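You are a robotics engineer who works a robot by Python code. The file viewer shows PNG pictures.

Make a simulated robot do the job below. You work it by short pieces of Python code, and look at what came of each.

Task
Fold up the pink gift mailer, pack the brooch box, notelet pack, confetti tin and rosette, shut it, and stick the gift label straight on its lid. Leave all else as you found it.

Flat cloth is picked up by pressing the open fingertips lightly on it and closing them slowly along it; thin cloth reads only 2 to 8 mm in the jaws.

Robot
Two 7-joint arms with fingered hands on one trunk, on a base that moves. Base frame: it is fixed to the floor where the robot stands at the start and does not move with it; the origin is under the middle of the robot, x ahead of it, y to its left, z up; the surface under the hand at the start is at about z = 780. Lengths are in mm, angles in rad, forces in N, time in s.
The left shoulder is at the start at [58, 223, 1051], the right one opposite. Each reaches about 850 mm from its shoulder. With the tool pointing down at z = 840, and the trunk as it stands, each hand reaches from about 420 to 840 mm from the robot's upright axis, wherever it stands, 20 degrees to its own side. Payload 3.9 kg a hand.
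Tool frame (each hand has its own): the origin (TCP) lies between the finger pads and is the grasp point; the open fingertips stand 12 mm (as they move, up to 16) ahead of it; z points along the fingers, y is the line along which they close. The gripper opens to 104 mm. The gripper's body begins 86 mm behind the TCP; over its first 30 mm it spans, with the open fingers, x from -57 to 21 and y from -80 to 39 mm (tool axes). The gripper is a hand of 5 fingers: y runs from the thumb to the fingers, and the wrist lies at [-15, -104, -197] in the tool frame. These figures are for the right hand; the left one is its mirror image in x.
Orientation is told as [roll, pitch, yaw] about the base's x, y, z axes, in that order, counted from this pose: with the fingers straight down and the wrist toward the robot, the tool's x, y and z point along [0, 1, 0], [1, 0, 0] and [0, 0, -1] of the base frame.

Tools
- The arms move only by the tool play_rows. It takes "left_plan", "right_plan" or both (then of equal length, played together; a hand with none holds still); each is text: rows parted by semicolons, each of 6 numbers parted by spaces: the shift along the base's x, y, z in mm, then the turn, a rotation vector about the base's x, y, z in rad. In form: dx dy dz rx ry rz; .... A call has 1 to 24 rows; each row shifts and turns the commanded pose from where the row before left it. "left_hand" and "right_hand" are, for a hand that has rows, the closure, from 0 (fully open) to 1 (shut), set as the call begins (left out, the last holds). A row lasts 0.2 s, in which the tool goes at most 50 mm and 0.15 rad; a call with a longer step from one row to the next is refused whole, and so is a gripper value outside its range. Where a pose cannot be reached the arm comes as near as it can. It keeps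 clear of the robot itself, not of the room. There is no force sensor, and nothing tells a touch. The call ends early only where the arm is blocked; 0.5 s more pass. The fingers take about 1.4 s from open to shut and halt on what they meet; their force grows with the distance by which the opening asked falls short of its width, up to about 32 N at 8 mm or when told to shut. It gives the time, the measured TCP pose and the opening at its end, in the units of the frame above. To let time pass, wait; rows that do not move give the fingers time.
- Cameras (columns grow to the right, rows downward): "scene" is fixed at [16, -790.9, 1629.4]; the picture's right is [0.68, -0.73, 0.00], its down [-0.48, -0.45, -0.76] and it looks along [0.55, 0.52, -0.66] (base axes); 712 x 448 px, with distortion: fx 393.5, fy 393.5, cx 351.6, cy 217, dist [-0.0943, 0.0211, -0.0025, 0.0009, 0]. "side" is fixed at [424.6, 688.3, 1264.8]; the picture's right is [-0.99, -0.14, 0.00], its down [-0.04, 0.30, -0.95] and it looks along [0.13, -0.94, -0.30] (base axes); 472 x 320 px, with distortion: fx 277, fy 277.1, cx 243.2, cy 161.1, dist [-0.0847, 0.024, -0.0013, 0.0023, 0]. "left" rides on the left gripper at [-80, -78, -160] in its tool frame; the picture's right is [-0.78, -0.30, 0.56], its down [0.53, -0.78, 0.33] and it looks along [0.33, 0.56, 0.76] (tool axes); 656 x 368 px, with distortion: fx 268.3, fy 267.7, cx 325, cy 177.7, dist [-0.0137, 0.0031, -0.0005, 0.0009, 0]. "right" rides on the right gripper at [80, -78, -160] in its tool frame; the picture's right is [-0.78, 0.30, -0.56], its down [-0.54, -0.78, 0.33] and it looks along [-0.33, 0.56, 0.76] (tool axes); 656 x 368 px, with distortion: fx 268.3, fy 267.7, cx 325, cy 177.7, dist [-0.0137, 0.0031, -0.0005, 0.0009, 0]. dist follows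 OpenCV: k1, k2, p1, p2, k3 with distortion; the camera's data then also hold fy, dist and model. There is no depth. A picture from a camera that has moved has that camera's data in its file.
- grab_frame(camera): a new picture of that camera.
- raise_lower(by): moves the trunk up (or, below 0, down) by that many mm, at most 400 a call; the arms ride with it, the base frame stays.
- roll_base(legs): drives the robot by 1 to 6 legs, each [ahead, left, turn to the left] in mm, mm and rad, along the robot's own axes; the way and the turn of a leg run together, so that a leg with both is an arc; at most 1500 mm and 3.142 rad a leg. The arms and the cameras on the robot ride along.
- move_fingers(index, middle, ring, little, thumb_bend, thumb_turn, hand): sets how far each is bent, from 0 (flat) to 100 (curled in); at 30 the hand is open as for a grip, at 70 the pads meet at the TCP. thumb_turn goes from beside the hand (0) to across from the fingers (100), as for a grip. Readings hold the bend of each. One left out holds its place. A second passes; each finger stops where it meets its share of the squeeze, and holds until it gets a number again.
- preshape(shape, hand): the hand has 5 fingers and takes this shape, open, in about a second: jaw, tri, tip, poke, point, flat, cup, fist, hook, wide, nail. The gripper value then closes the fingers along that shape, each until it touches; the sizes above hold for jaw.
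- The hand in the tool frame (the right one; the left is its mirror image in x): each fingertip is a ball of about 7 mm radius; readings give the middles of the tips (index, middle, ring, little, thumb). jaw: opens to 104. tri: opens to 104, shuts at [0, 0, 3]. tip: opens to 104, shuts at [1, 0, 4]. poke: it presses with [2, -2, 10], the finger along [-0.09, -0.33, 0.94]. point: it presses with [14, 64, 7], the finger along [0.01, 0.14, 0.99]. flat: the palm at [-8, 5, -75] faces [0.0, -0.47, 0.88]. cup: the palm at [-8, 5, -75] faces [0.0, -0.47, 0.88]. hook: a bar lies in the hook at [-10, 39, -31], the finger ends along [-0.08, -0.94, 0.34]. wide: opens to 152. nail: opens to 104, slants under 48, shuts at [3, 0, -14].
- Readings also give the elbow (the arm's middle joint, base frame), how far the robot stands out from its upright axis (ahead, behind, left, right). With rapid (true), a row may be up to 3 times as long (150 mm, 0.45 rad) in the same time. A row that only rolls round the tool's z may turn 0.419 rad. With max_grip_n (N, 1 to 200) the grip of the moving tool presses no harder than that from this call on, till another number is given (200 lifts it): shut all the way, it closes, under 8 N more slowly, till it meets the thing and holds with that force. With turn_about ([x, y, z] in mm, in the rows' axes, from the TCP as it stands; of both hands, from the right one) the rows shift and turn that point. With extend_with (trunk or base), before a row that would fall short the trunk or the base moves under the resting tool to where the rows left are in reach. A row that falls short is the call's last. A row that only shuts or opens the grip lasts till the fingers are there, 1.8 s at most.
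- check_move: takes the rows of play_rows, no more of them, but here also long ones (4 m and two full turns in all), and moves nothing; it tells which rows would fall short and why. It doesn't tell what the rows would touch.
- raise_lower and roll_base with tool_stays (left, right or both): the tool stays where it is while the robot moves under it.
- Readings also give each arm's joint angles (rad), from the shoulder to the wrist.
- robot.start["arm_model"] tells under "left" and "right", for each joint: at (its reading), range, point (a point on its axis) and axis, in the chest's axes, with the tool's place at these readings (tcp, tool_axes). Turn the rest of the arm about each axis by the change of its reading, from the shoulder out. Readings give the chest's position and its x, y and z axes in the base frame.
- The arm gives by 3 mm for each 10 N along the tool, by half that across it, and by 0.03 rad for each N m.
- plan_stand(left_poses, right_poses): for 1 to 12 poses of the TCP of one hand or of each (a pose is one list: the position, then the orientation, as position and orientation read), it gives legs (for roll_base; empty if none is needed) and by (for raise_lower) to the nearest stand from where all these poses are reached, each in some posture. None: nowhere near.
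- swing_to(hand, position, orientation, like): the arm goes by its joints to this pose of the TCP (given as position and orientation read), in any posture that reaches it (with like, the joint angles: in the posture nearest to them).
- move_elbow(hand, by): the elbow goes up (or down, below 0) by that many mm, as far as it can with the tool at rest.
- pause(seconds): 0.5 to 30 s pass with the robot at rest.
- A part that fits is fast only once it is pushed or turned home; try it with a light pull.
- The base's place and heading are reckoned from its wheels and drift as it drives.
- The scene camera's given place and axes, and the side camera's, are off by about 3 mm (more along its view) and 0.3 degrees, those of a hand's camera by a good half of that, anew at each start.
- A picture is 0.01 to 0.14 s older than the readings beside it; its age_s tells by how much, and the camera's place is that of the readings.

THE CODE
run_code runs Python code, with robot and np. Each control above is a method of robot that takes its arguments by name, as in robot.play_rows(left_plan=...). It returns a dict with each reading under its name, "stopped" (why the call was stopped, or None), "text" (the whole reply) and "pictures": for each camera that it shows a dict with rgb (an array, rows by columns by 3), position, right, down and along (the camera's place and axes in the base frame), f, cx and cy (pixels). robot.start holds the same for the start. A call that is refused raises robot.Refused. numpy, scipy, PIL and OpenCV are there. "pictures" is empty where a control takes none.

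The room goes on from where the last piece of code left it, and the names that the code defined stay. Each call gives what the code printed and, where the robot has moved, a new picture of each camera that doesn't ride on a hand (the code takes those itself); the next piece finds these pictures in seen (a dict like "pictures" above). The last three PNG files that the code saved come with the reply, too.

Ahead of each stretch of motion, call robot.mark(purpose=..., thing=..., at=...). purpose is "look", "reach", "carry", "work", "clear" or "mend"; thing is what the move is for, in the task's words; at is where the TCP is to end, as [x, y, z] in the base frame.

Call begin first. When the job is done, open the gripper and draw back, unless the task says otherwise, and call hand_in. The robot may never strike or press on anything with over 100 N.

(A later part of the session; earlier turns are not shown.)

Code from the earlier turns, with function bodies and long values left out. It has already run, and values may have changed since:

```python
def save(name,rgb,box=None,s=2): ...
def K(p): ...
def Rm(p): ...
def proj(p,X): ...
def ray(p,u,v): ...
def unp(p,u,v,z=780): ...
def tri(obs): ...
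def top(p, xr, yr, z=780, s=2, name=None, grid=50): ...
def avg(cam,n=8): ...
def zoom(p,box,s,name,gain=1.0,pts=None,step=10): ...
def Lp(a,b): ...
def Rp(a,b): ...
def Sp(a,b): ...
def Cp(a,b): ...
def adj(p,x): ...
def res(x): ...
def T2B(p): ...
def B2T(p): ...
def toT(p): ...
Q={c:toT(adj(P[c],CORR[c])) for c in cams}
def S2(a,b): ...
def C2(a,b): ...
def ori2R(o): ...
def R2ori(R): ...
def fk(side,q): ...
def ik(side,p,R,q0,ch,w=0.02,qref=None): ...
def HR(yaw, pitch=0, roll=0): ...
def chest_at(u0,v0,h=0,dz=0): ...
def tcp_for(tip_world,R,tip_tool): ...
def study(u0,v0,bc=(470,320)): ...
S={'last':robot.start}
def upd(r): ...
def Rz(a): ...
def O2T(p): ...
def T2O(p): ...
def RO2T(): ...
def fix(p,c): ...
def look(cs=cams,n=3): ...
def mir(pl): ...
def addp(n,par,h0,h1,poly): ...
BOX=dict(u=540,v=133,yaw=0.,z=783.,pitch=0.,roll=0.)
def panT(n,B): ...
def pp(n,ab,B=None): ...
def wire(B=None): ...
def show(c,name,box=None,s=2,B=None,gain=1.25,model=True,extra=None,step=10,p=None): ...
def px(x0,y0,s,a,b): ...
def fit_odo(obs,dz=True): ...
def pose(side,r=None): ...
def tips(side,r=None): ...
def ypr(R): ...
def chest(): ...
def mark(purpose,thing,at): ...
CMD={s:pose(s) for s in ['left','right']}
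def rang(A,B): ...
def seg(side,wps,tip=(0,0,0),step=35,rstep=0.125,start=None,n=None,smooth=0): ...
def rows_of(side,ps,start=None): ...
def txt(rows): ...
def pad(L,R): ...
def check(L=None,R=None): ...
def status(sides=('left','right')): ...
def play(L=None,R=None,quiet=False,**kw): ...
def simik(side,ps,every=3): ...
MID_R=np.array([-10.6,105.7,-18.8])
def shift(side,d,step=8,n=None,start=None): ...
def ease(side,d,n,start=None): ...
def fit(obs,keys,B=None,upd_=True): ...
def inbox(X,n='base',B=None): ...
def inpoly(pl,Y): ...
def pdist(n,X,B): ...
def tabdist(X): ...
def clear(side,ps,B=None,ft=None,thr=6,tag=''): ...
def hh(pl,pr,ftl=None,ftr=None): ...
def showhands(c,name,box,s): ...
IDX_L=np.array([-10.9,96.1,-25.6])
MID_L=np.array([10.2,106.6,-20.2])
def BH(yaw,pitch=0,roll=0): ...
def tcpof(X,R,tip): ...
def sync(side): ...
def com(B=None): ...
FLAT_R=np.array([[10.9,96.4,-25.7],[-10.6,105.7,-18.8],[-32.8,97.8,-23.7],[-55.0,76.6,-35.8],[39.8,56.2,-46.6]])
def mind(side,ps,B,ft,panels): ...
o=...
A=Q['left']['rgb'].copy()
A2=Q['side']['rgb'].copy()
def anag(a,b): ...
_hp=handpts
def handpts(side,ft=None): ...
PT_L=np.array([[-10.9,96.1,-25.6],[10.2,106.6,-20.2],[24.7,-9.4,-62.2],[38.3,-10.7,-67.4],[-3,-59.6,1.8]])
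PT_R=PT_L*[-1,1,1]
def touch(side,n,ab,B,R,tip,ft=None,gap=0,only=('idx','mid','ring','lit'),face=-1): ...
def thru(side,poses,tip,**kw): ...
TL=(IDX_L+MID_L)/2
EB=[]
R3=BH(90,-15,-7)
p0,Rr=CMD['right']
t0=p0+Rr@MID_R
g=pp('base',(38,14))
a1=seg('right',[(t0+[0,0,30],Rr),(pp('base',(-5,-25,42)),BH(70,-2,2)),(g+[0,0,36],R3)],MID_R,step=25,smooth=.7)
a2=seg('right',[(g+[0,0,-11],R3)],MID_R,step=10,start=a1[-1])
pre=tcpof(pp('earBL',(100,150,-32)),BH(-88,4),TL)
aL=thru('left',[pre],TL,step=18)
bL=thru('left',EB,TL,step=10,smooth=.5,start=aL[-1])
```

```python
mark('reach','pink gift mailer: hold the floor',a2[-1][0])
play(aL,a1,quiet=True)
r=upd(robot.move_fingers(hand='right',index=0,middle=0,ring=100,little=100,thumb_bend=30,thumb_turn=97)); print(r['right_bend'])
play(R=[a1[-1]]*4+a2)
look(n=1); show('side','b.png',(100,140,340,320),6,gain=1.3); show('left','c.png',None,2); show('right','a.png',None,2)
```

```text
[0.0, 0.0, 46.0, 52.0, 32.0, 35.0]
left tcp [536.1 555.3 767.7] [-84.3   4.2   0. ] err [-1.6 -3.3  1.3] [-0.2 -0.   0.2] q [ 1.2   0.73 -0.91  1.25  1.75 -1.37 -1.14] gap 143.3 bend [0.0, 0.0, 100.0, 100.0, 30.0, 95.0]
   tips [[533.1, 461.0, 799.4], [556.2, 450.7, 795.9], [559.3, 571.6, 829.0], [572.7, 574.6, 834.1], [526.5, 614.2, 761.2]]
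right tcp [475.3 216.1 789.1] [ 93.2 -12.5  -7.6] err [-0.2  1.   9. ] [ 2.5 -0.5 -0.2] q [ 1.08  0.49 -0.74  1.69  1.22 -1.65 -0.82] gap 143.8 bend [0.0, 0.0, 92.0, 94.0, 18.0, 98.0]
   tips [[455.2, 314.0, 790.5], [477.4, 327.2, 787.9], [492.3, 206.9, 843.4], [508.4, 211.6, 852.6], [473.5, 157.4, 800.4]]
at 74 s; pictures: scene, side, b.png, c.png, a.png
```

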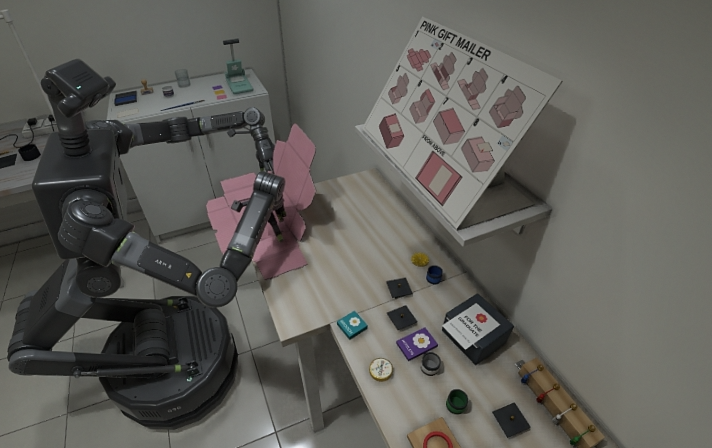

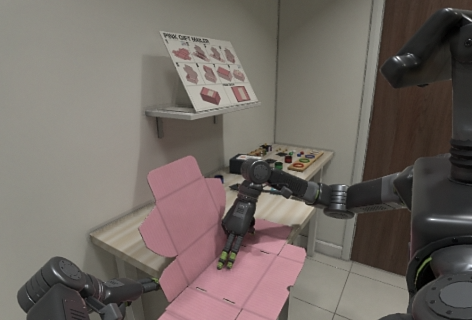

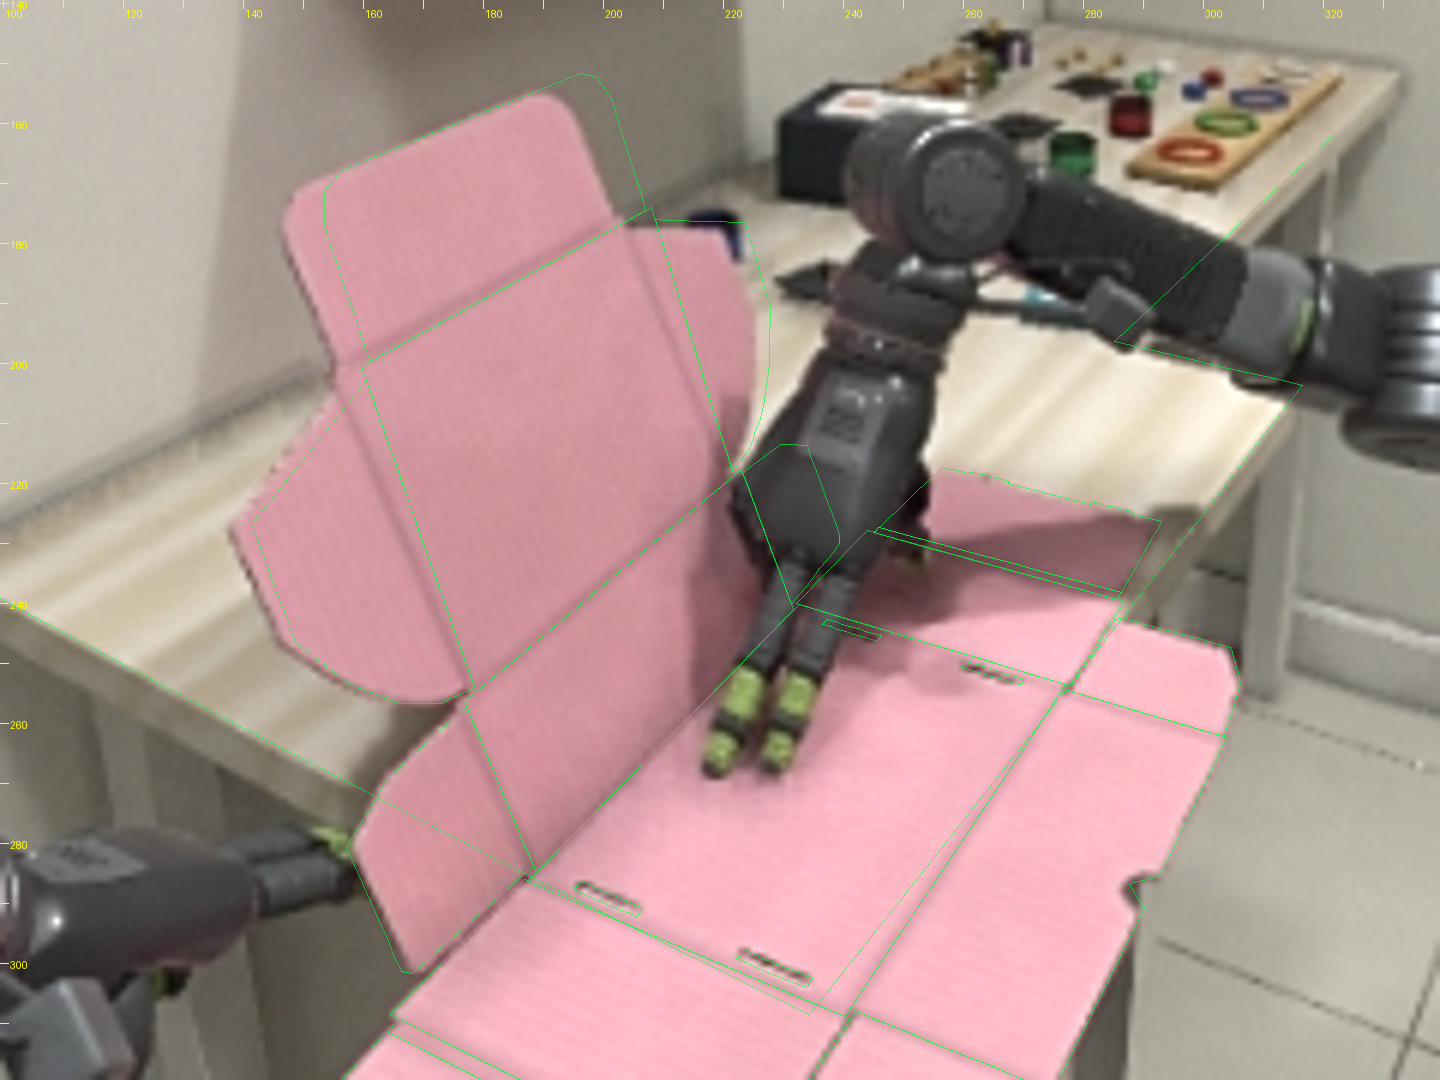

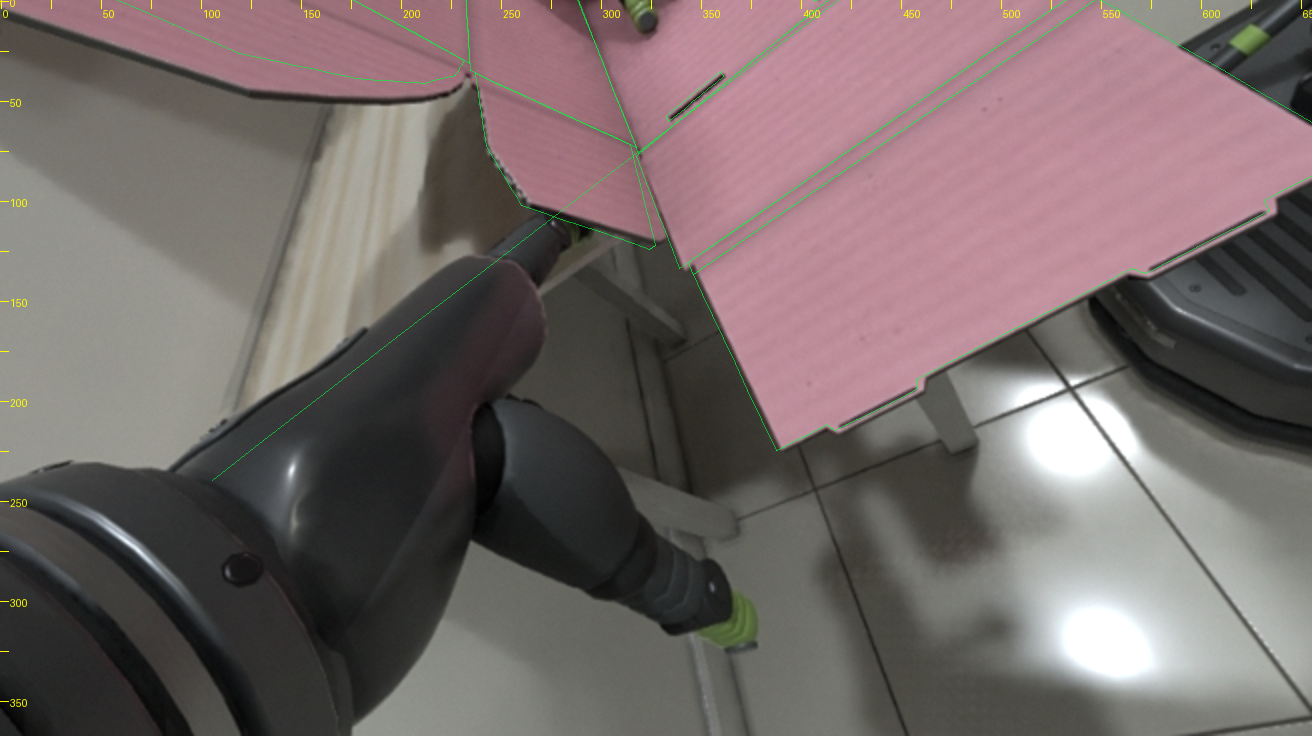

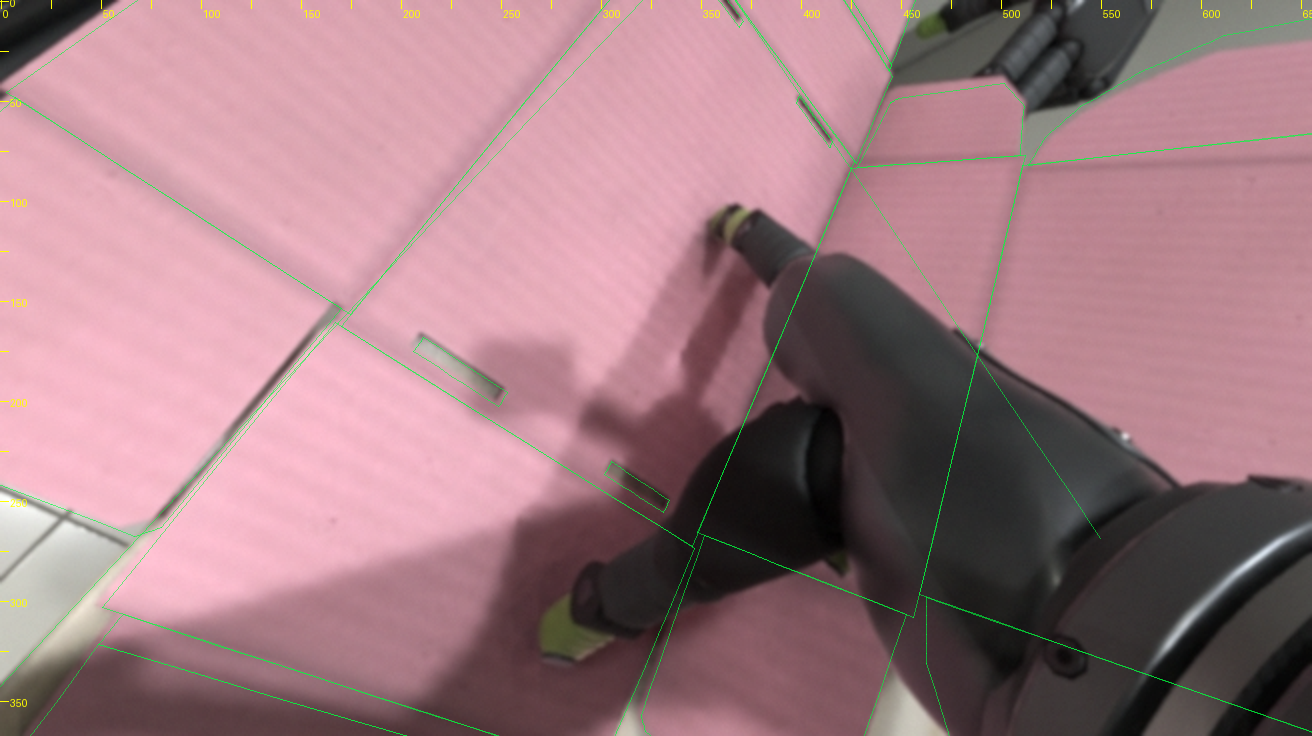

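```python
o=[('side',px(100,140,6,*q),n,ab) for q,n,ab in [((333,372),'lid',(288,97)),((620,222),'lid',(288,-97)),((229,530),'dustL',(257,166)),((349,848),'earBL',(131,172.5)),((472,695),'lid',(149,97)),((723,231),'dustR',(257,-166))]]
o+=[('left',px(0,0,2,*q),n,ab) for q,n,ab in [((527,203),'earBL',(131,172.5)),((470,76),'lid',(149,97))]]
o+=[('right',px(0,0,2,*q),n,ab) for q,n,ab in [((1003,75),'earBL',(131,172.5)),((1024,165),'lid',(149,97))]]
fit(o,['back','lid','earBL'])
clear('right',pose('right'),thr=25); clear('left',pose('left'),thr=15)
showhands('side','a.png',(190,140,300,280),9); show('scene','b.png',(230,150,320,260),10,gain=1.6,model=False)
print(S['last']['right_fingertips'])
```

```text
{'back': 66.6, 'lid': -0.5, 'earBL': -2.0} res [-0.4, 0.0, 0.4, -1.2, -0.5, -0.4, 0.4, 0.1, -0.1, -0.5, -0.0, -0.5, -1.0, -1.8, -1.2, -3.3, 0.6, 1.7, -0.8, 2.9]
 | base:midTIP -3i; back:litP 14i; lid:litP 22i; earBR:litP 18i; outR:thumbTIP 9i; TABLE:midTIP -0
 | earBL:idxD 4o
[[11.5, 96.2, -24.6], [-11.2, 108.4, -21.6], [-23.0, -21.7, -48.2], [-40.5, -20.0, -55.7], [5.3, -59.6, 1.0]]
at 74 s; pictures: a.png, b.png
```

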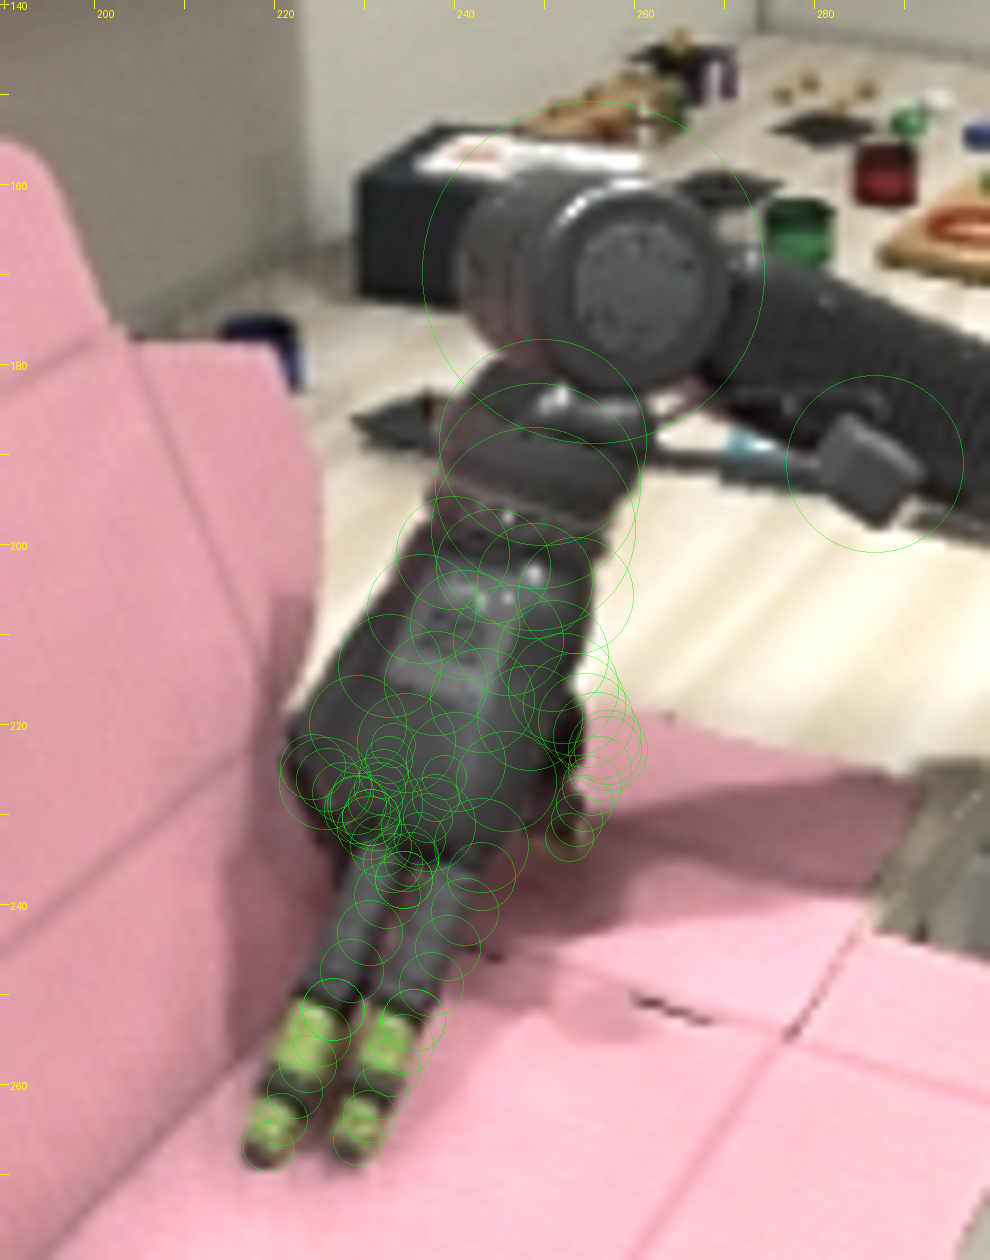

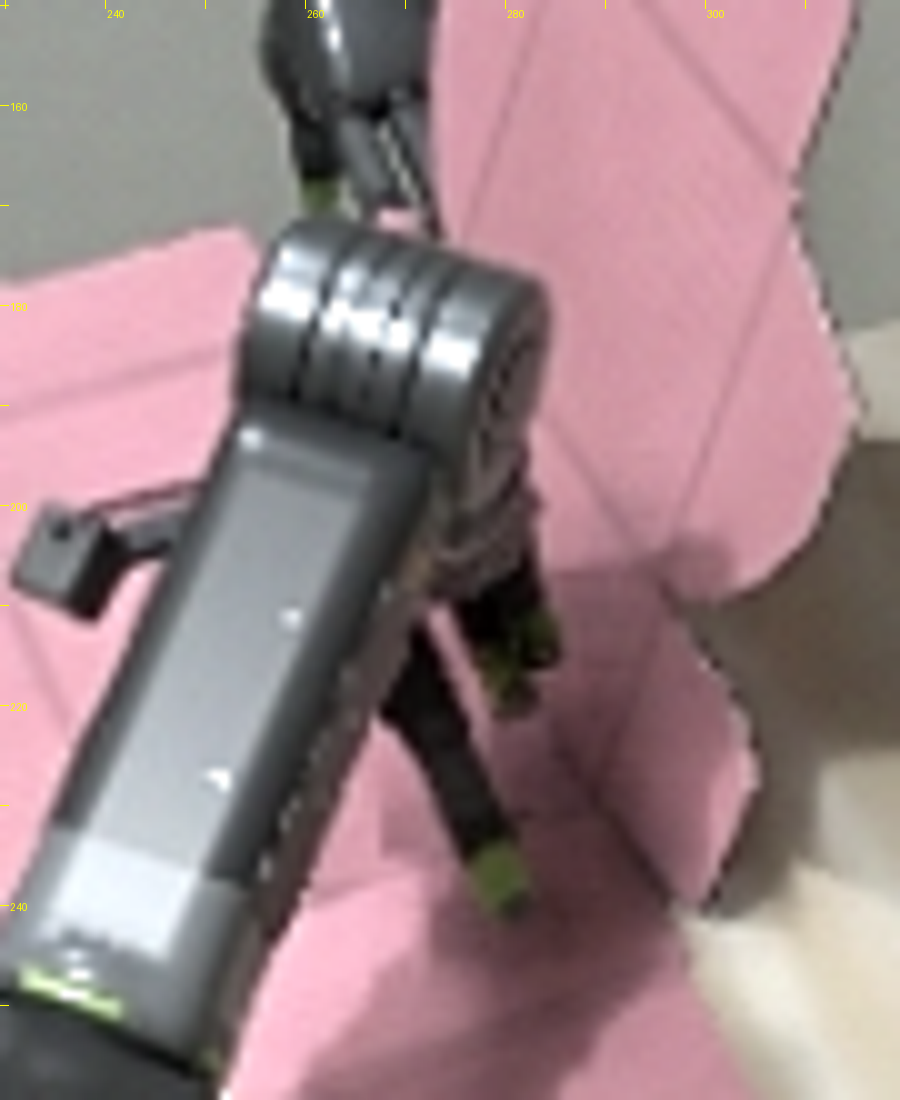

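```python
sync('left')
EB=[]
for e,r_,yw,pt in [(0,46,-88,-2),(22,46,-88,-6),(50,46,-88,-10),(80,44,-88,-12),(110,42,-90,-13),(135,42,-90,-14),(158,42,-88,-14)]:
    B={**BOX,'earBL':e}; ps=touch('left','earBL',(96,104+r_),B,BH(yw,pt),TL,PT_L); EB.append(ps)
bL=thru('left',EB,TL,step=10,smooth=.5)
mark('work','pink gift mailer: back left ear',bL[-1][0])
play(L=bL)
BOX['earBL']=155
look(n=1); show('side','b.png',(100,140,340,320),6,gain=1.3); show('left','c.png',None,2); show('right','a.png',None,2)
```

```text
left tcp [475.5 487.4 821.7] [-84.6 -13.8  -0.4] err [-0.1  2.1  0.1] [-0.3  0.4 -0. ] q [ 1.36  0.67 -1.05  1.63  1.52 -1.52 -0.6 ] gap 143.4 bend [1.0, 1.0, 100.0, 100.0, 30.0, 95.0]
   tips [[472.6, 387.9, 823.1], [494.1, 382.4, 814.4], [501.0, 484.2, 884.2], [514.6, 485.5, 889.4], [466.3, 545.5, 833.9]]
right tcp [476.8 218.3 788.1] [ 93.4 -12.1  -7.8] err [1.3 3.1 8. ] [ 3.  -0.6  0. ] q [ 1.07  0.49 -0.74  1.68  1.23 -1.64 -0.82] gap 143.0 bend [1.0, 0.0, 100.0, 100.0, 19.0, 98.0]
   tips [[457.5, 316.0, 790.6], [479.0, 327.4, 787.6], [492.6, 224.4, 853.4], [509.3, 224.6, 861.3], [475.2, 159.4, 798.9]]
at 78 s; pictures: scene, side, b.png, c.png, a.png
```

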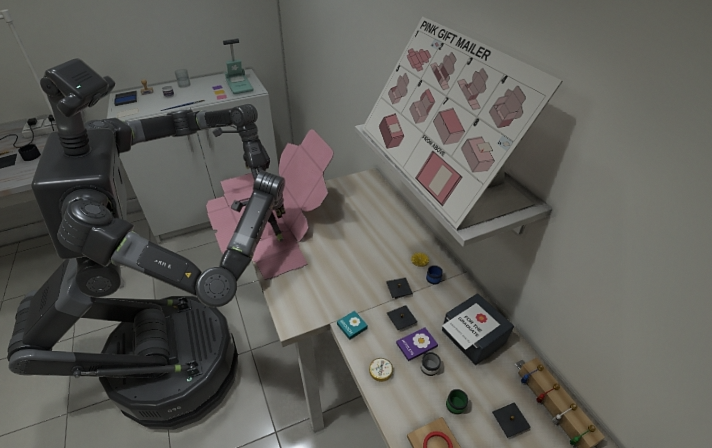

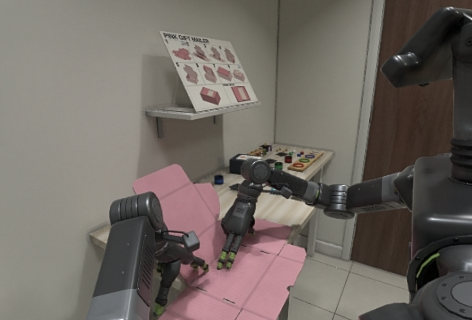

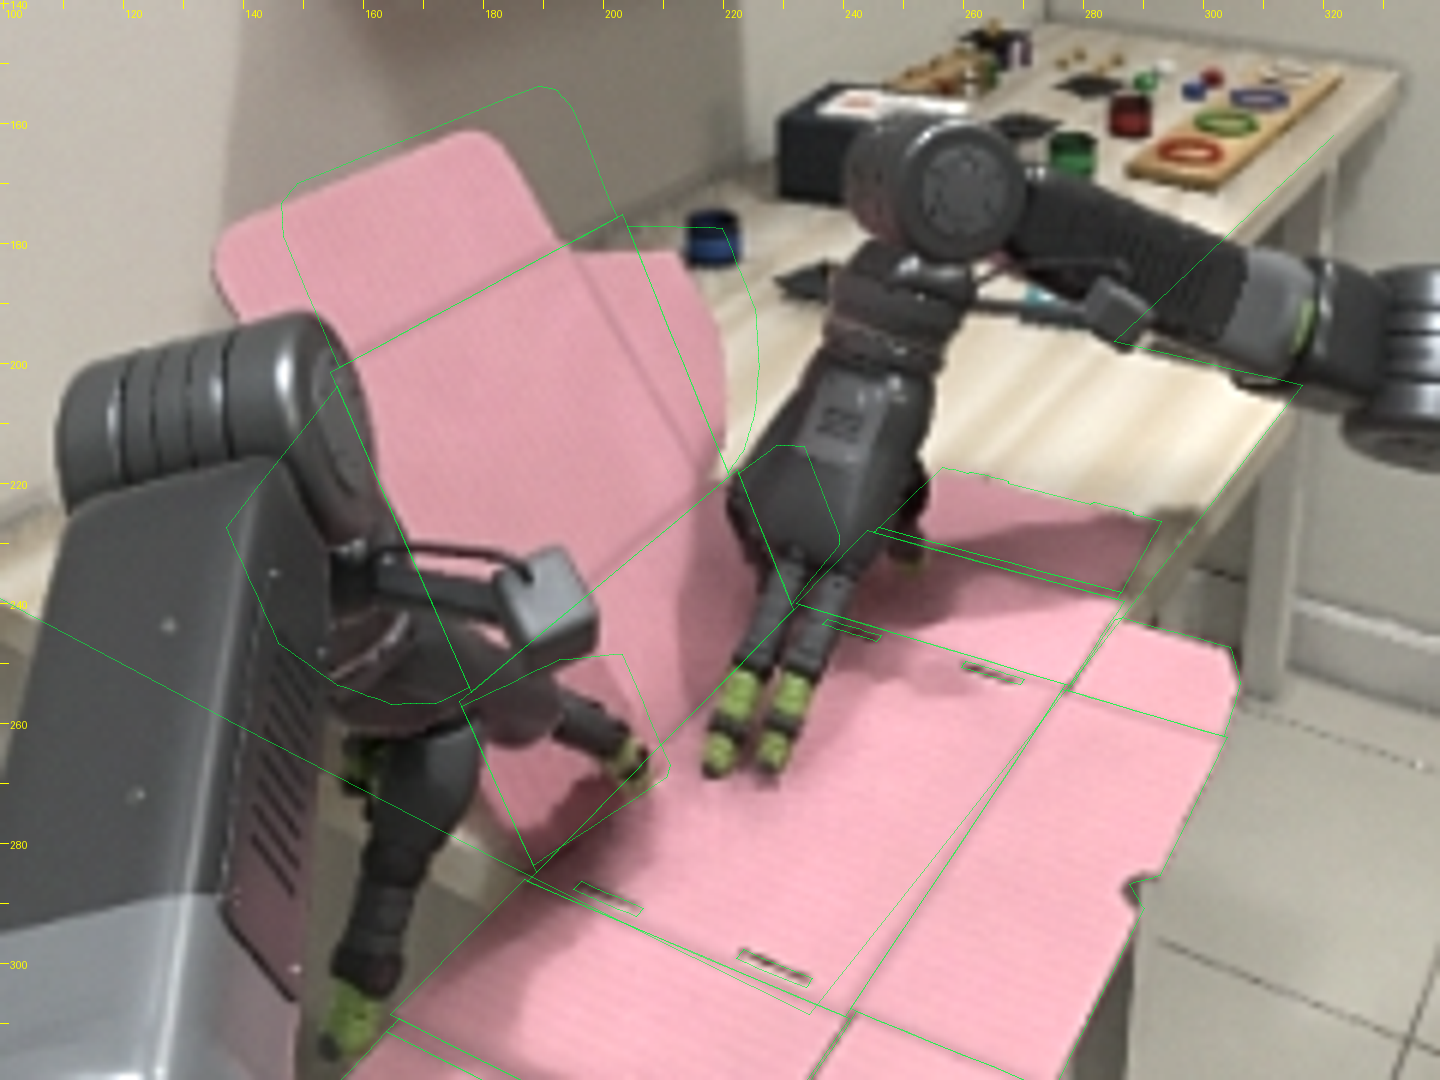

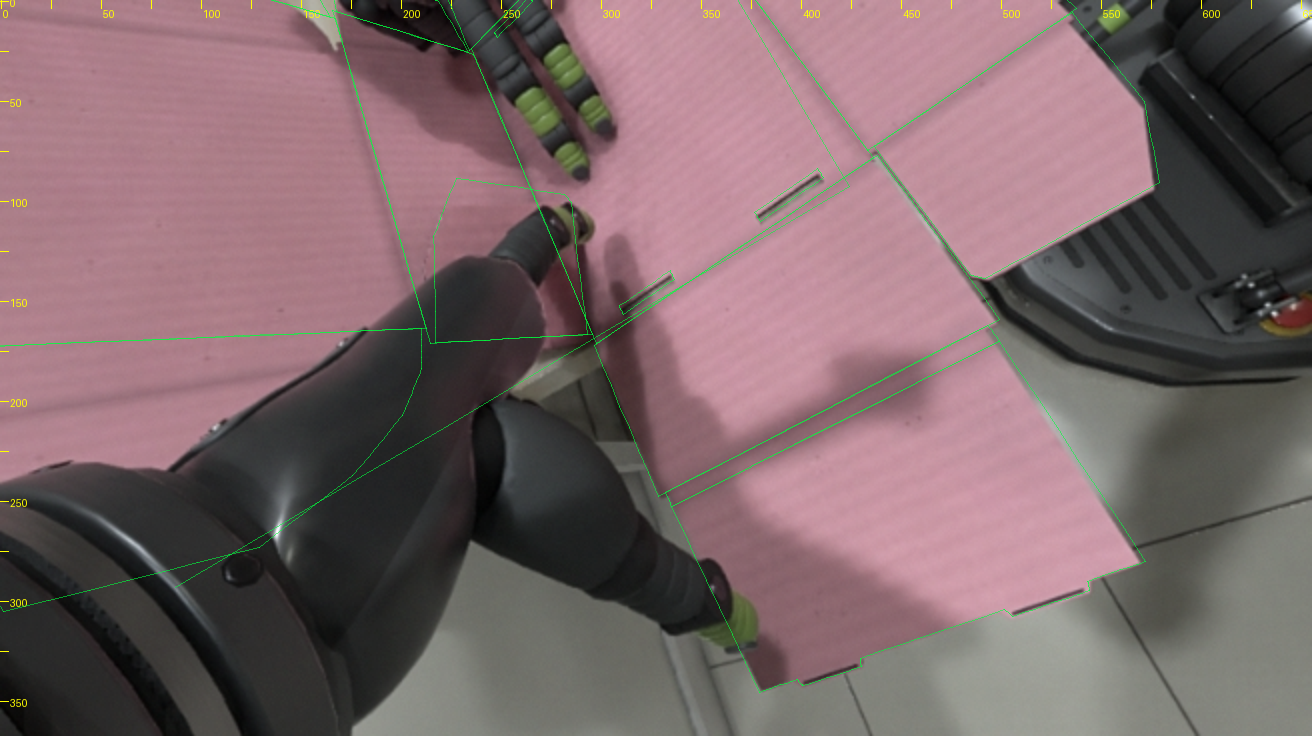

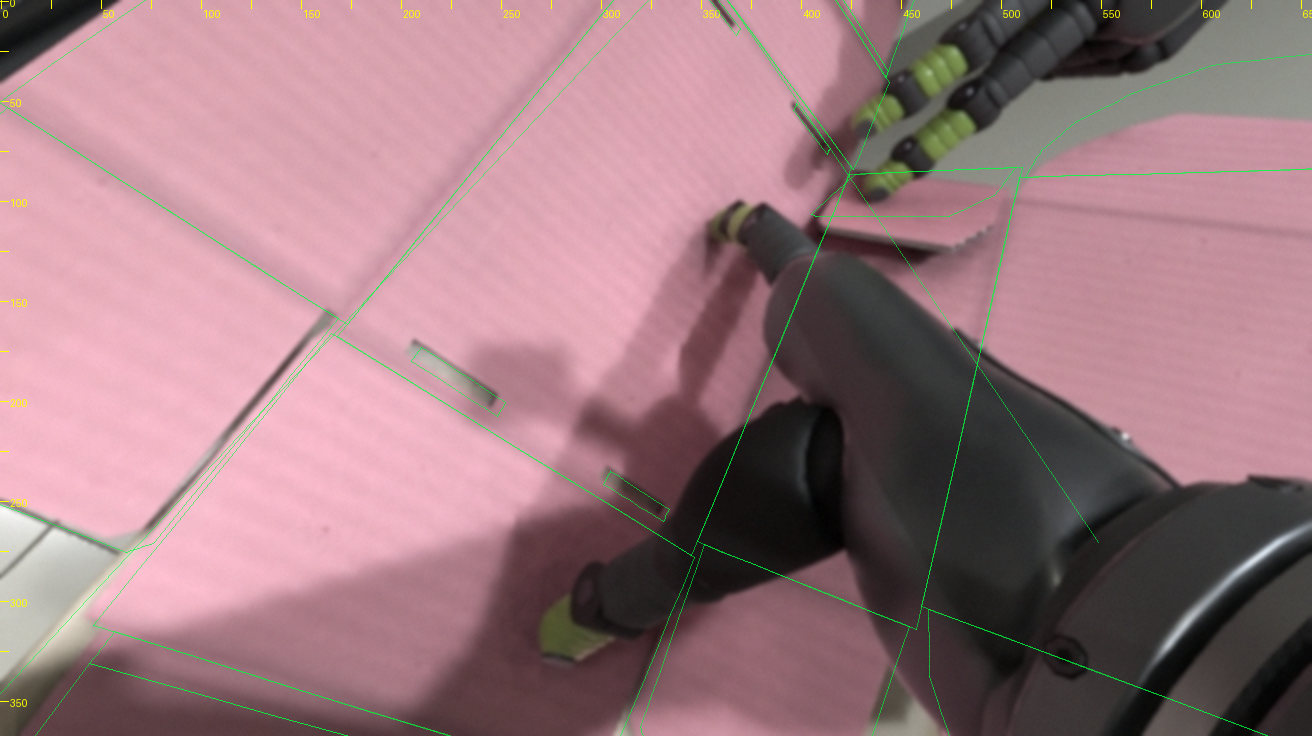

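```python
o=[('side',px(100,140,6,*q),n,ab) for q,n,ab in [((565,250),'lid',(288,-97)),((675,253),'dustR',(257,-166))]]
o+=[('right',px(0,0,2,*q),n,ab) for q,n,ab in [((950,250),'earBL',(131,172.5)),((820,222),'earBL',(76,172)),((1008,196),'lid',(149,97))]]
fit(o,['back','lid','earBL'],upd_=False)
out=tcpof(pp('base',(10,165,45)),BH(-86,-8),TL)
cL=thru('left',[EB[5],EB[4],EB[3],out],TL,step=16,smooth=.6)
mark('clear','pink gift mailer: back left ear',cL[-1][0])
play(L=cL)
BOX['earBL']=70
look(n=1); show('side','b.png',(100,140,340,320),6,gain=1.3); show('left','c.png',None,2); show('right','a.png',None,2)
```

```text
{'back': 58.3, 'lid': -5.7, 'earBL': 160.5} res [-0.6, -1.1, -0.4, -0.5, 2.9, -0.8, 0.2, 4.8, 3.8, 0.4]
left tcp [425.3 575.9 819.2] [-82.5  -8.2   0.2] err [-1.5  1.5 -0.2] [ 0.2 -0.1 -0. ] q [ 1.21  1.01 -0.94  1.83  1.68 -1.41 -0.72] gap 143.4 bend [1.0, 0.0, 100.0, 100.0, 30.0, 95.0]
   tips [[425.8, 476.9, 830.1], [450.6, 470.6, 822.6], [449.6, 579.5, 882.2], [463.0, 581.8, 887.6], [413.9, 634.5, 825.6]]
right tcp [475.1 216.7 785.9] [ 93.4 -13.3  -7.2] err [-0.4  1.6  5.8] [ 1.7 -0.1 -0. ] q [ 1.08  0.49 -0.76  1.68  1.22 -1.65 -0.82] gap 145.3 bend [0.0, 0.0, 100.0, 100.0, 19.0, 98.0]
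   tips [[455.4, 316.4, 787.6], [473.5, 337.4, 792.3], [491.5, 224.2, 850.9], [508.2, 224.6, 858.7], [473.5, 158.1, 798.0]]
at 81 s; pictures: scene, side, b.png, c.png, a.png
```

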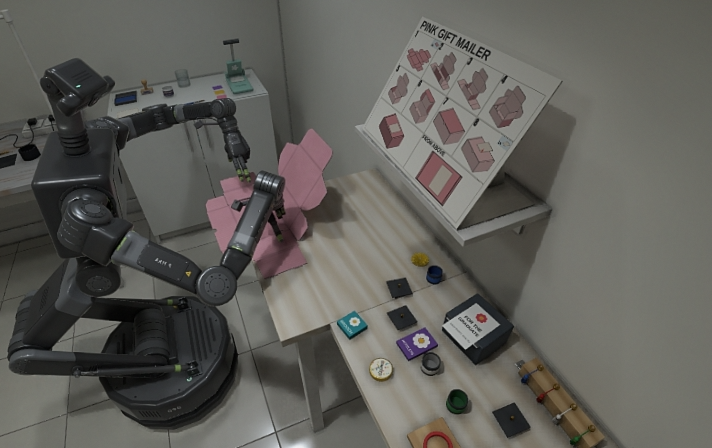

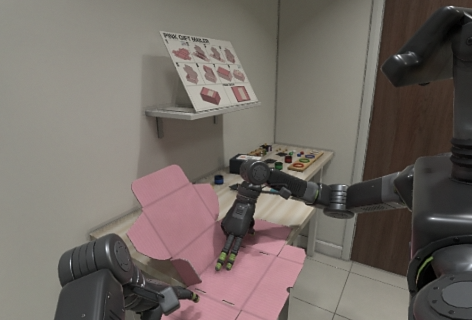

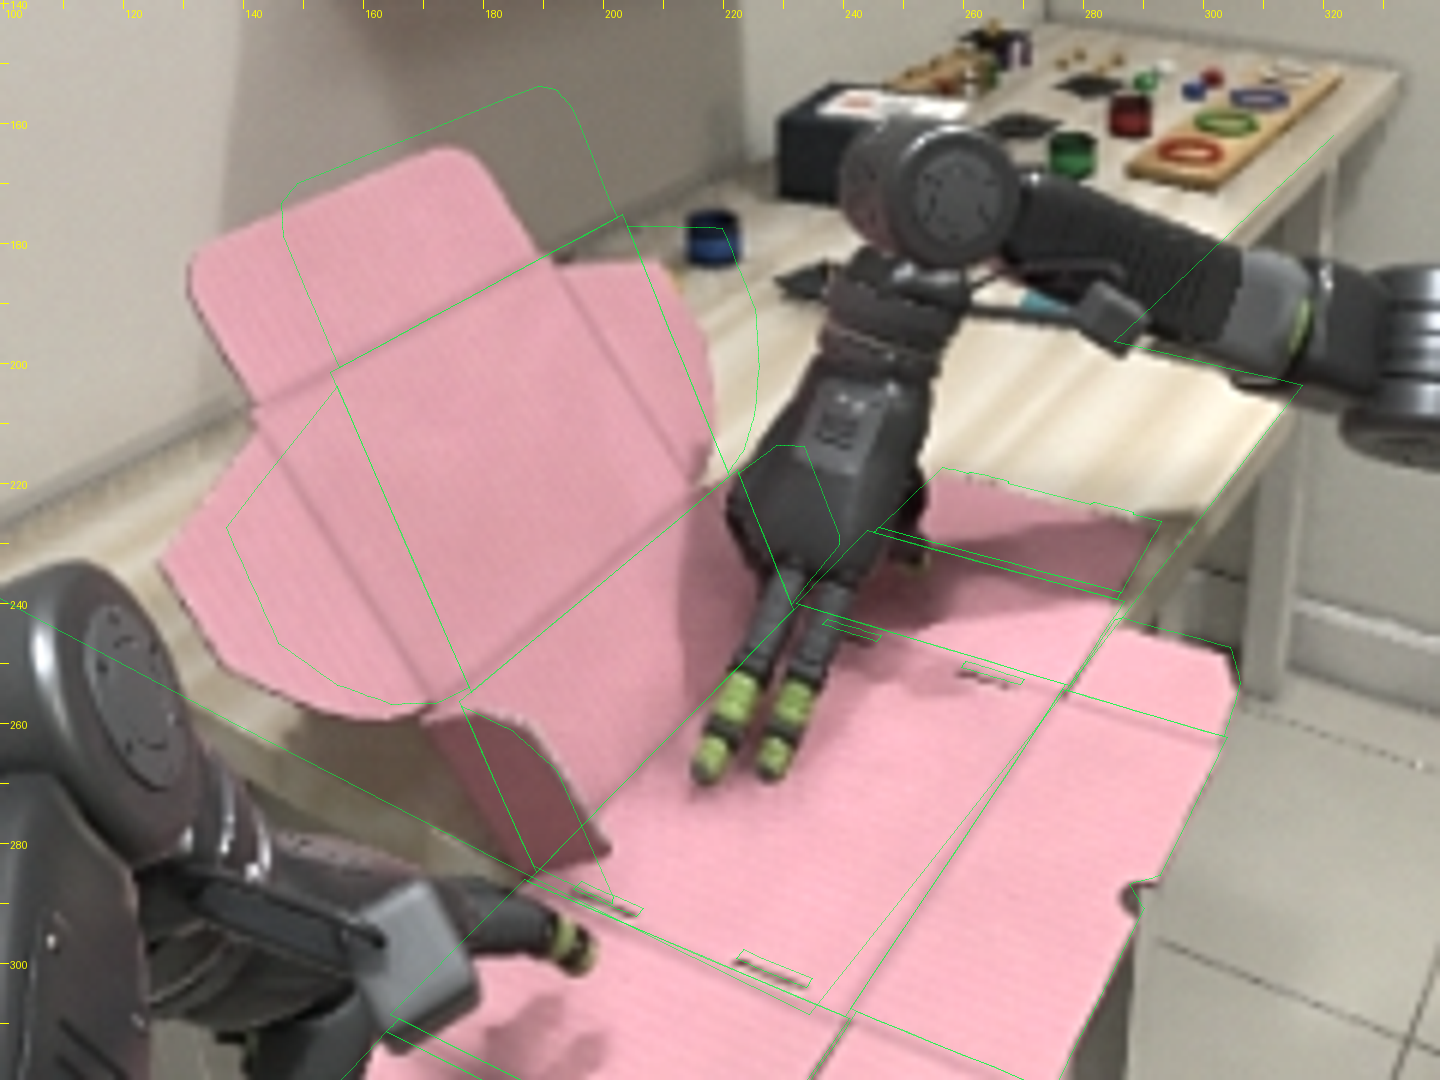

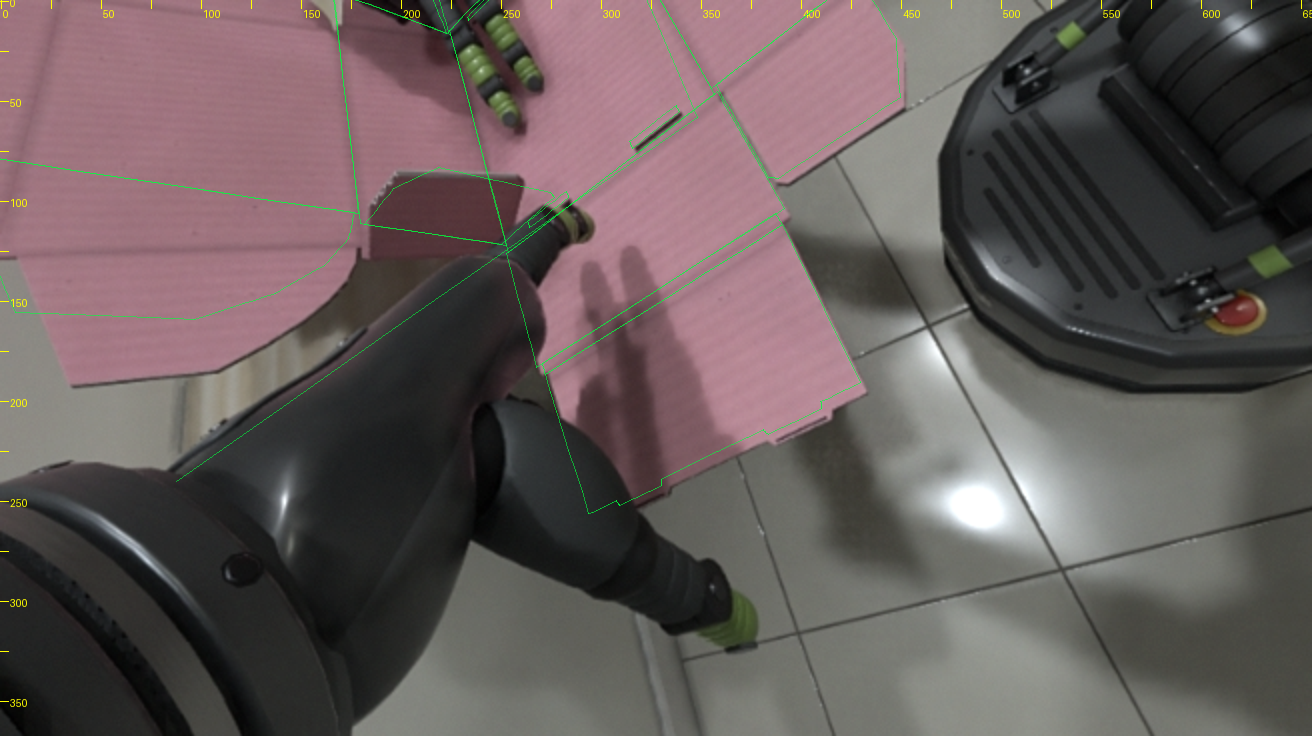

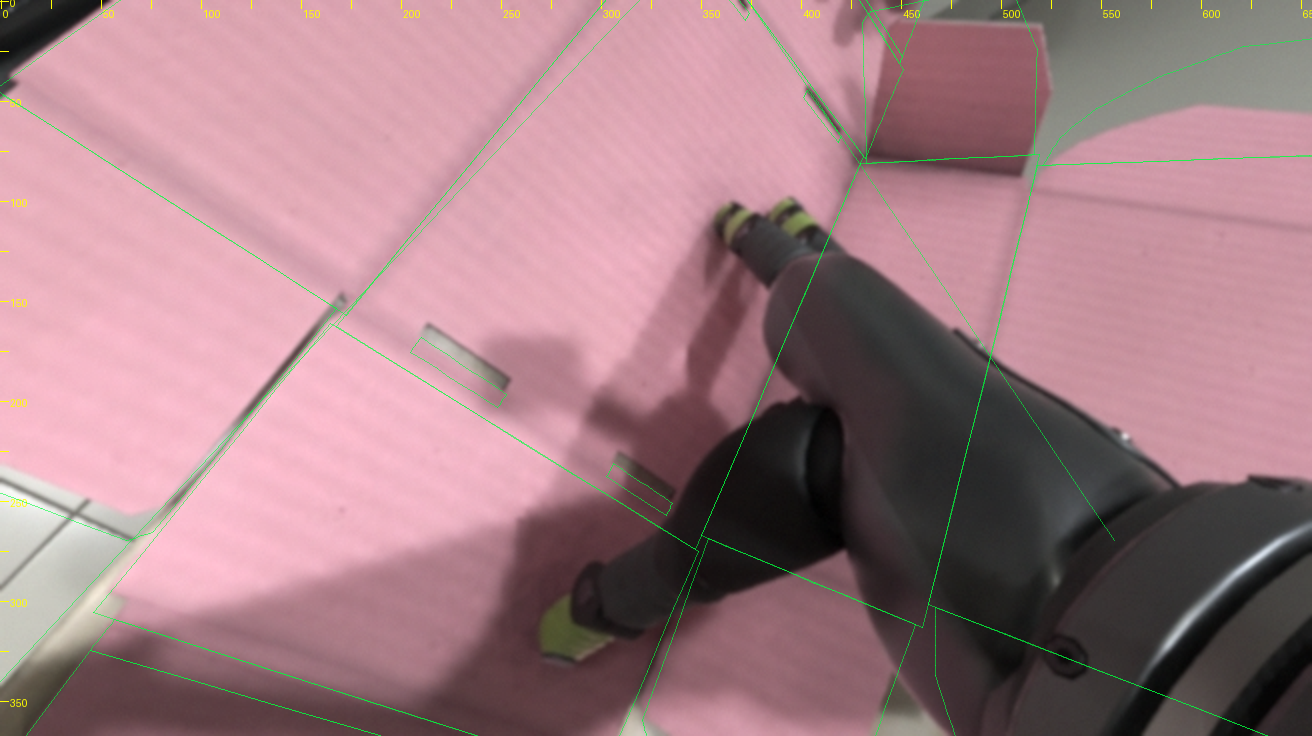

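```python
upd(robot.pause(seconds=0.5)); status(['right']); print(S['last']['right_fingertips'])
o=[('side',px(100,140,6,*q),n,ab) for q,n,ab in [((250,413),'lid',(288,97)),((548,260),'lid',(288,-97)),((158,560),'dustL',(257,166)),((662,263),'dustR',(257,-166)),((428,712),'lid',(149,97)),((610,852),'earBL',(76,172)),((608,897),'base',(37.5,102)),((773,977),'base',(-37.5,102)),((990,677),'base',(-37.5,-102))]]
o+=[('left',px(0,0,2,*q),n,ab) for q,n,ab in [((398,173),'earBL',(131,172.5)),((523,178),'earBL',(76,172)),((358,249),'lid',(149,97)),((73,386),'dustL',(257,166)),((658,131),'base',(-37.5,102)),((866,393),'inL',(-66,269))]]
o+=[('right',px(0,0,2,*q),n,ab) for q,n,ab in [((1042,25),'earBL',(131,172.5)),((467,357),'base',(-37.5,-102)),((823,109),'base',(37.5,102))]]
fit(o,['u','v','yaw','back','lid','earBL'])
look(n=1); show('right','a.png',(300,40,480,160),7,gain=1.5,model=False); show('left','c.png',(200,0,320,100),9,gain=1.5,model=False)
```

```text
right tcp [475.4 219.7 787.4] [ 93.3 -12.8  -7.3] err [-0.1  4.6  7.3] [ 2.2 -0.1 -0.1] q [ 1.08  0.48 -0.75  1.68  1.22 -1.65 -0.82] gap 143.0 bend [1.0, 0.0, 100.0, 100.0, 19.0, 98.0]
   tips [[454.0, 316.9, 787.5], [476.0, 333.6, 787.4], [491.7, 226.7, 852.4], [508.4, 227.0, 860.3], [473.6, 161.0, 799.0]]
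[[12.8, 95.8, -23.7], [-10.3, 110.8, -24.1], [-24.8, -8.6, -62.1], [-42.3, -11.0, -67.4], [5.3, -59.6, 1.0]]
{'u': 438.3, 'v': 310.5, 'yaw': 3.2, 'back': 52.7, 'lid': -1.8, 'earBL': 78.9} res [-0.2, 0.4, -0.2, -0.7, -0.9, 0.2, -0.4, -0.3, 1.7, -1.1, -0.1, 0.5, -0.6, 1.6, -0.4, 0.1, 0.5, 0.4, -1.6, -0.3, -0.4, -0.3, 0.7, -3.1, -1.7, 0.9, 0.1, 0.3, 0.3, 0.1, 2.7, -4.0, -1.8, 0.5, 0.7, 0.9]
at 81 s; pictures: scene, side, a.png, c.png
```

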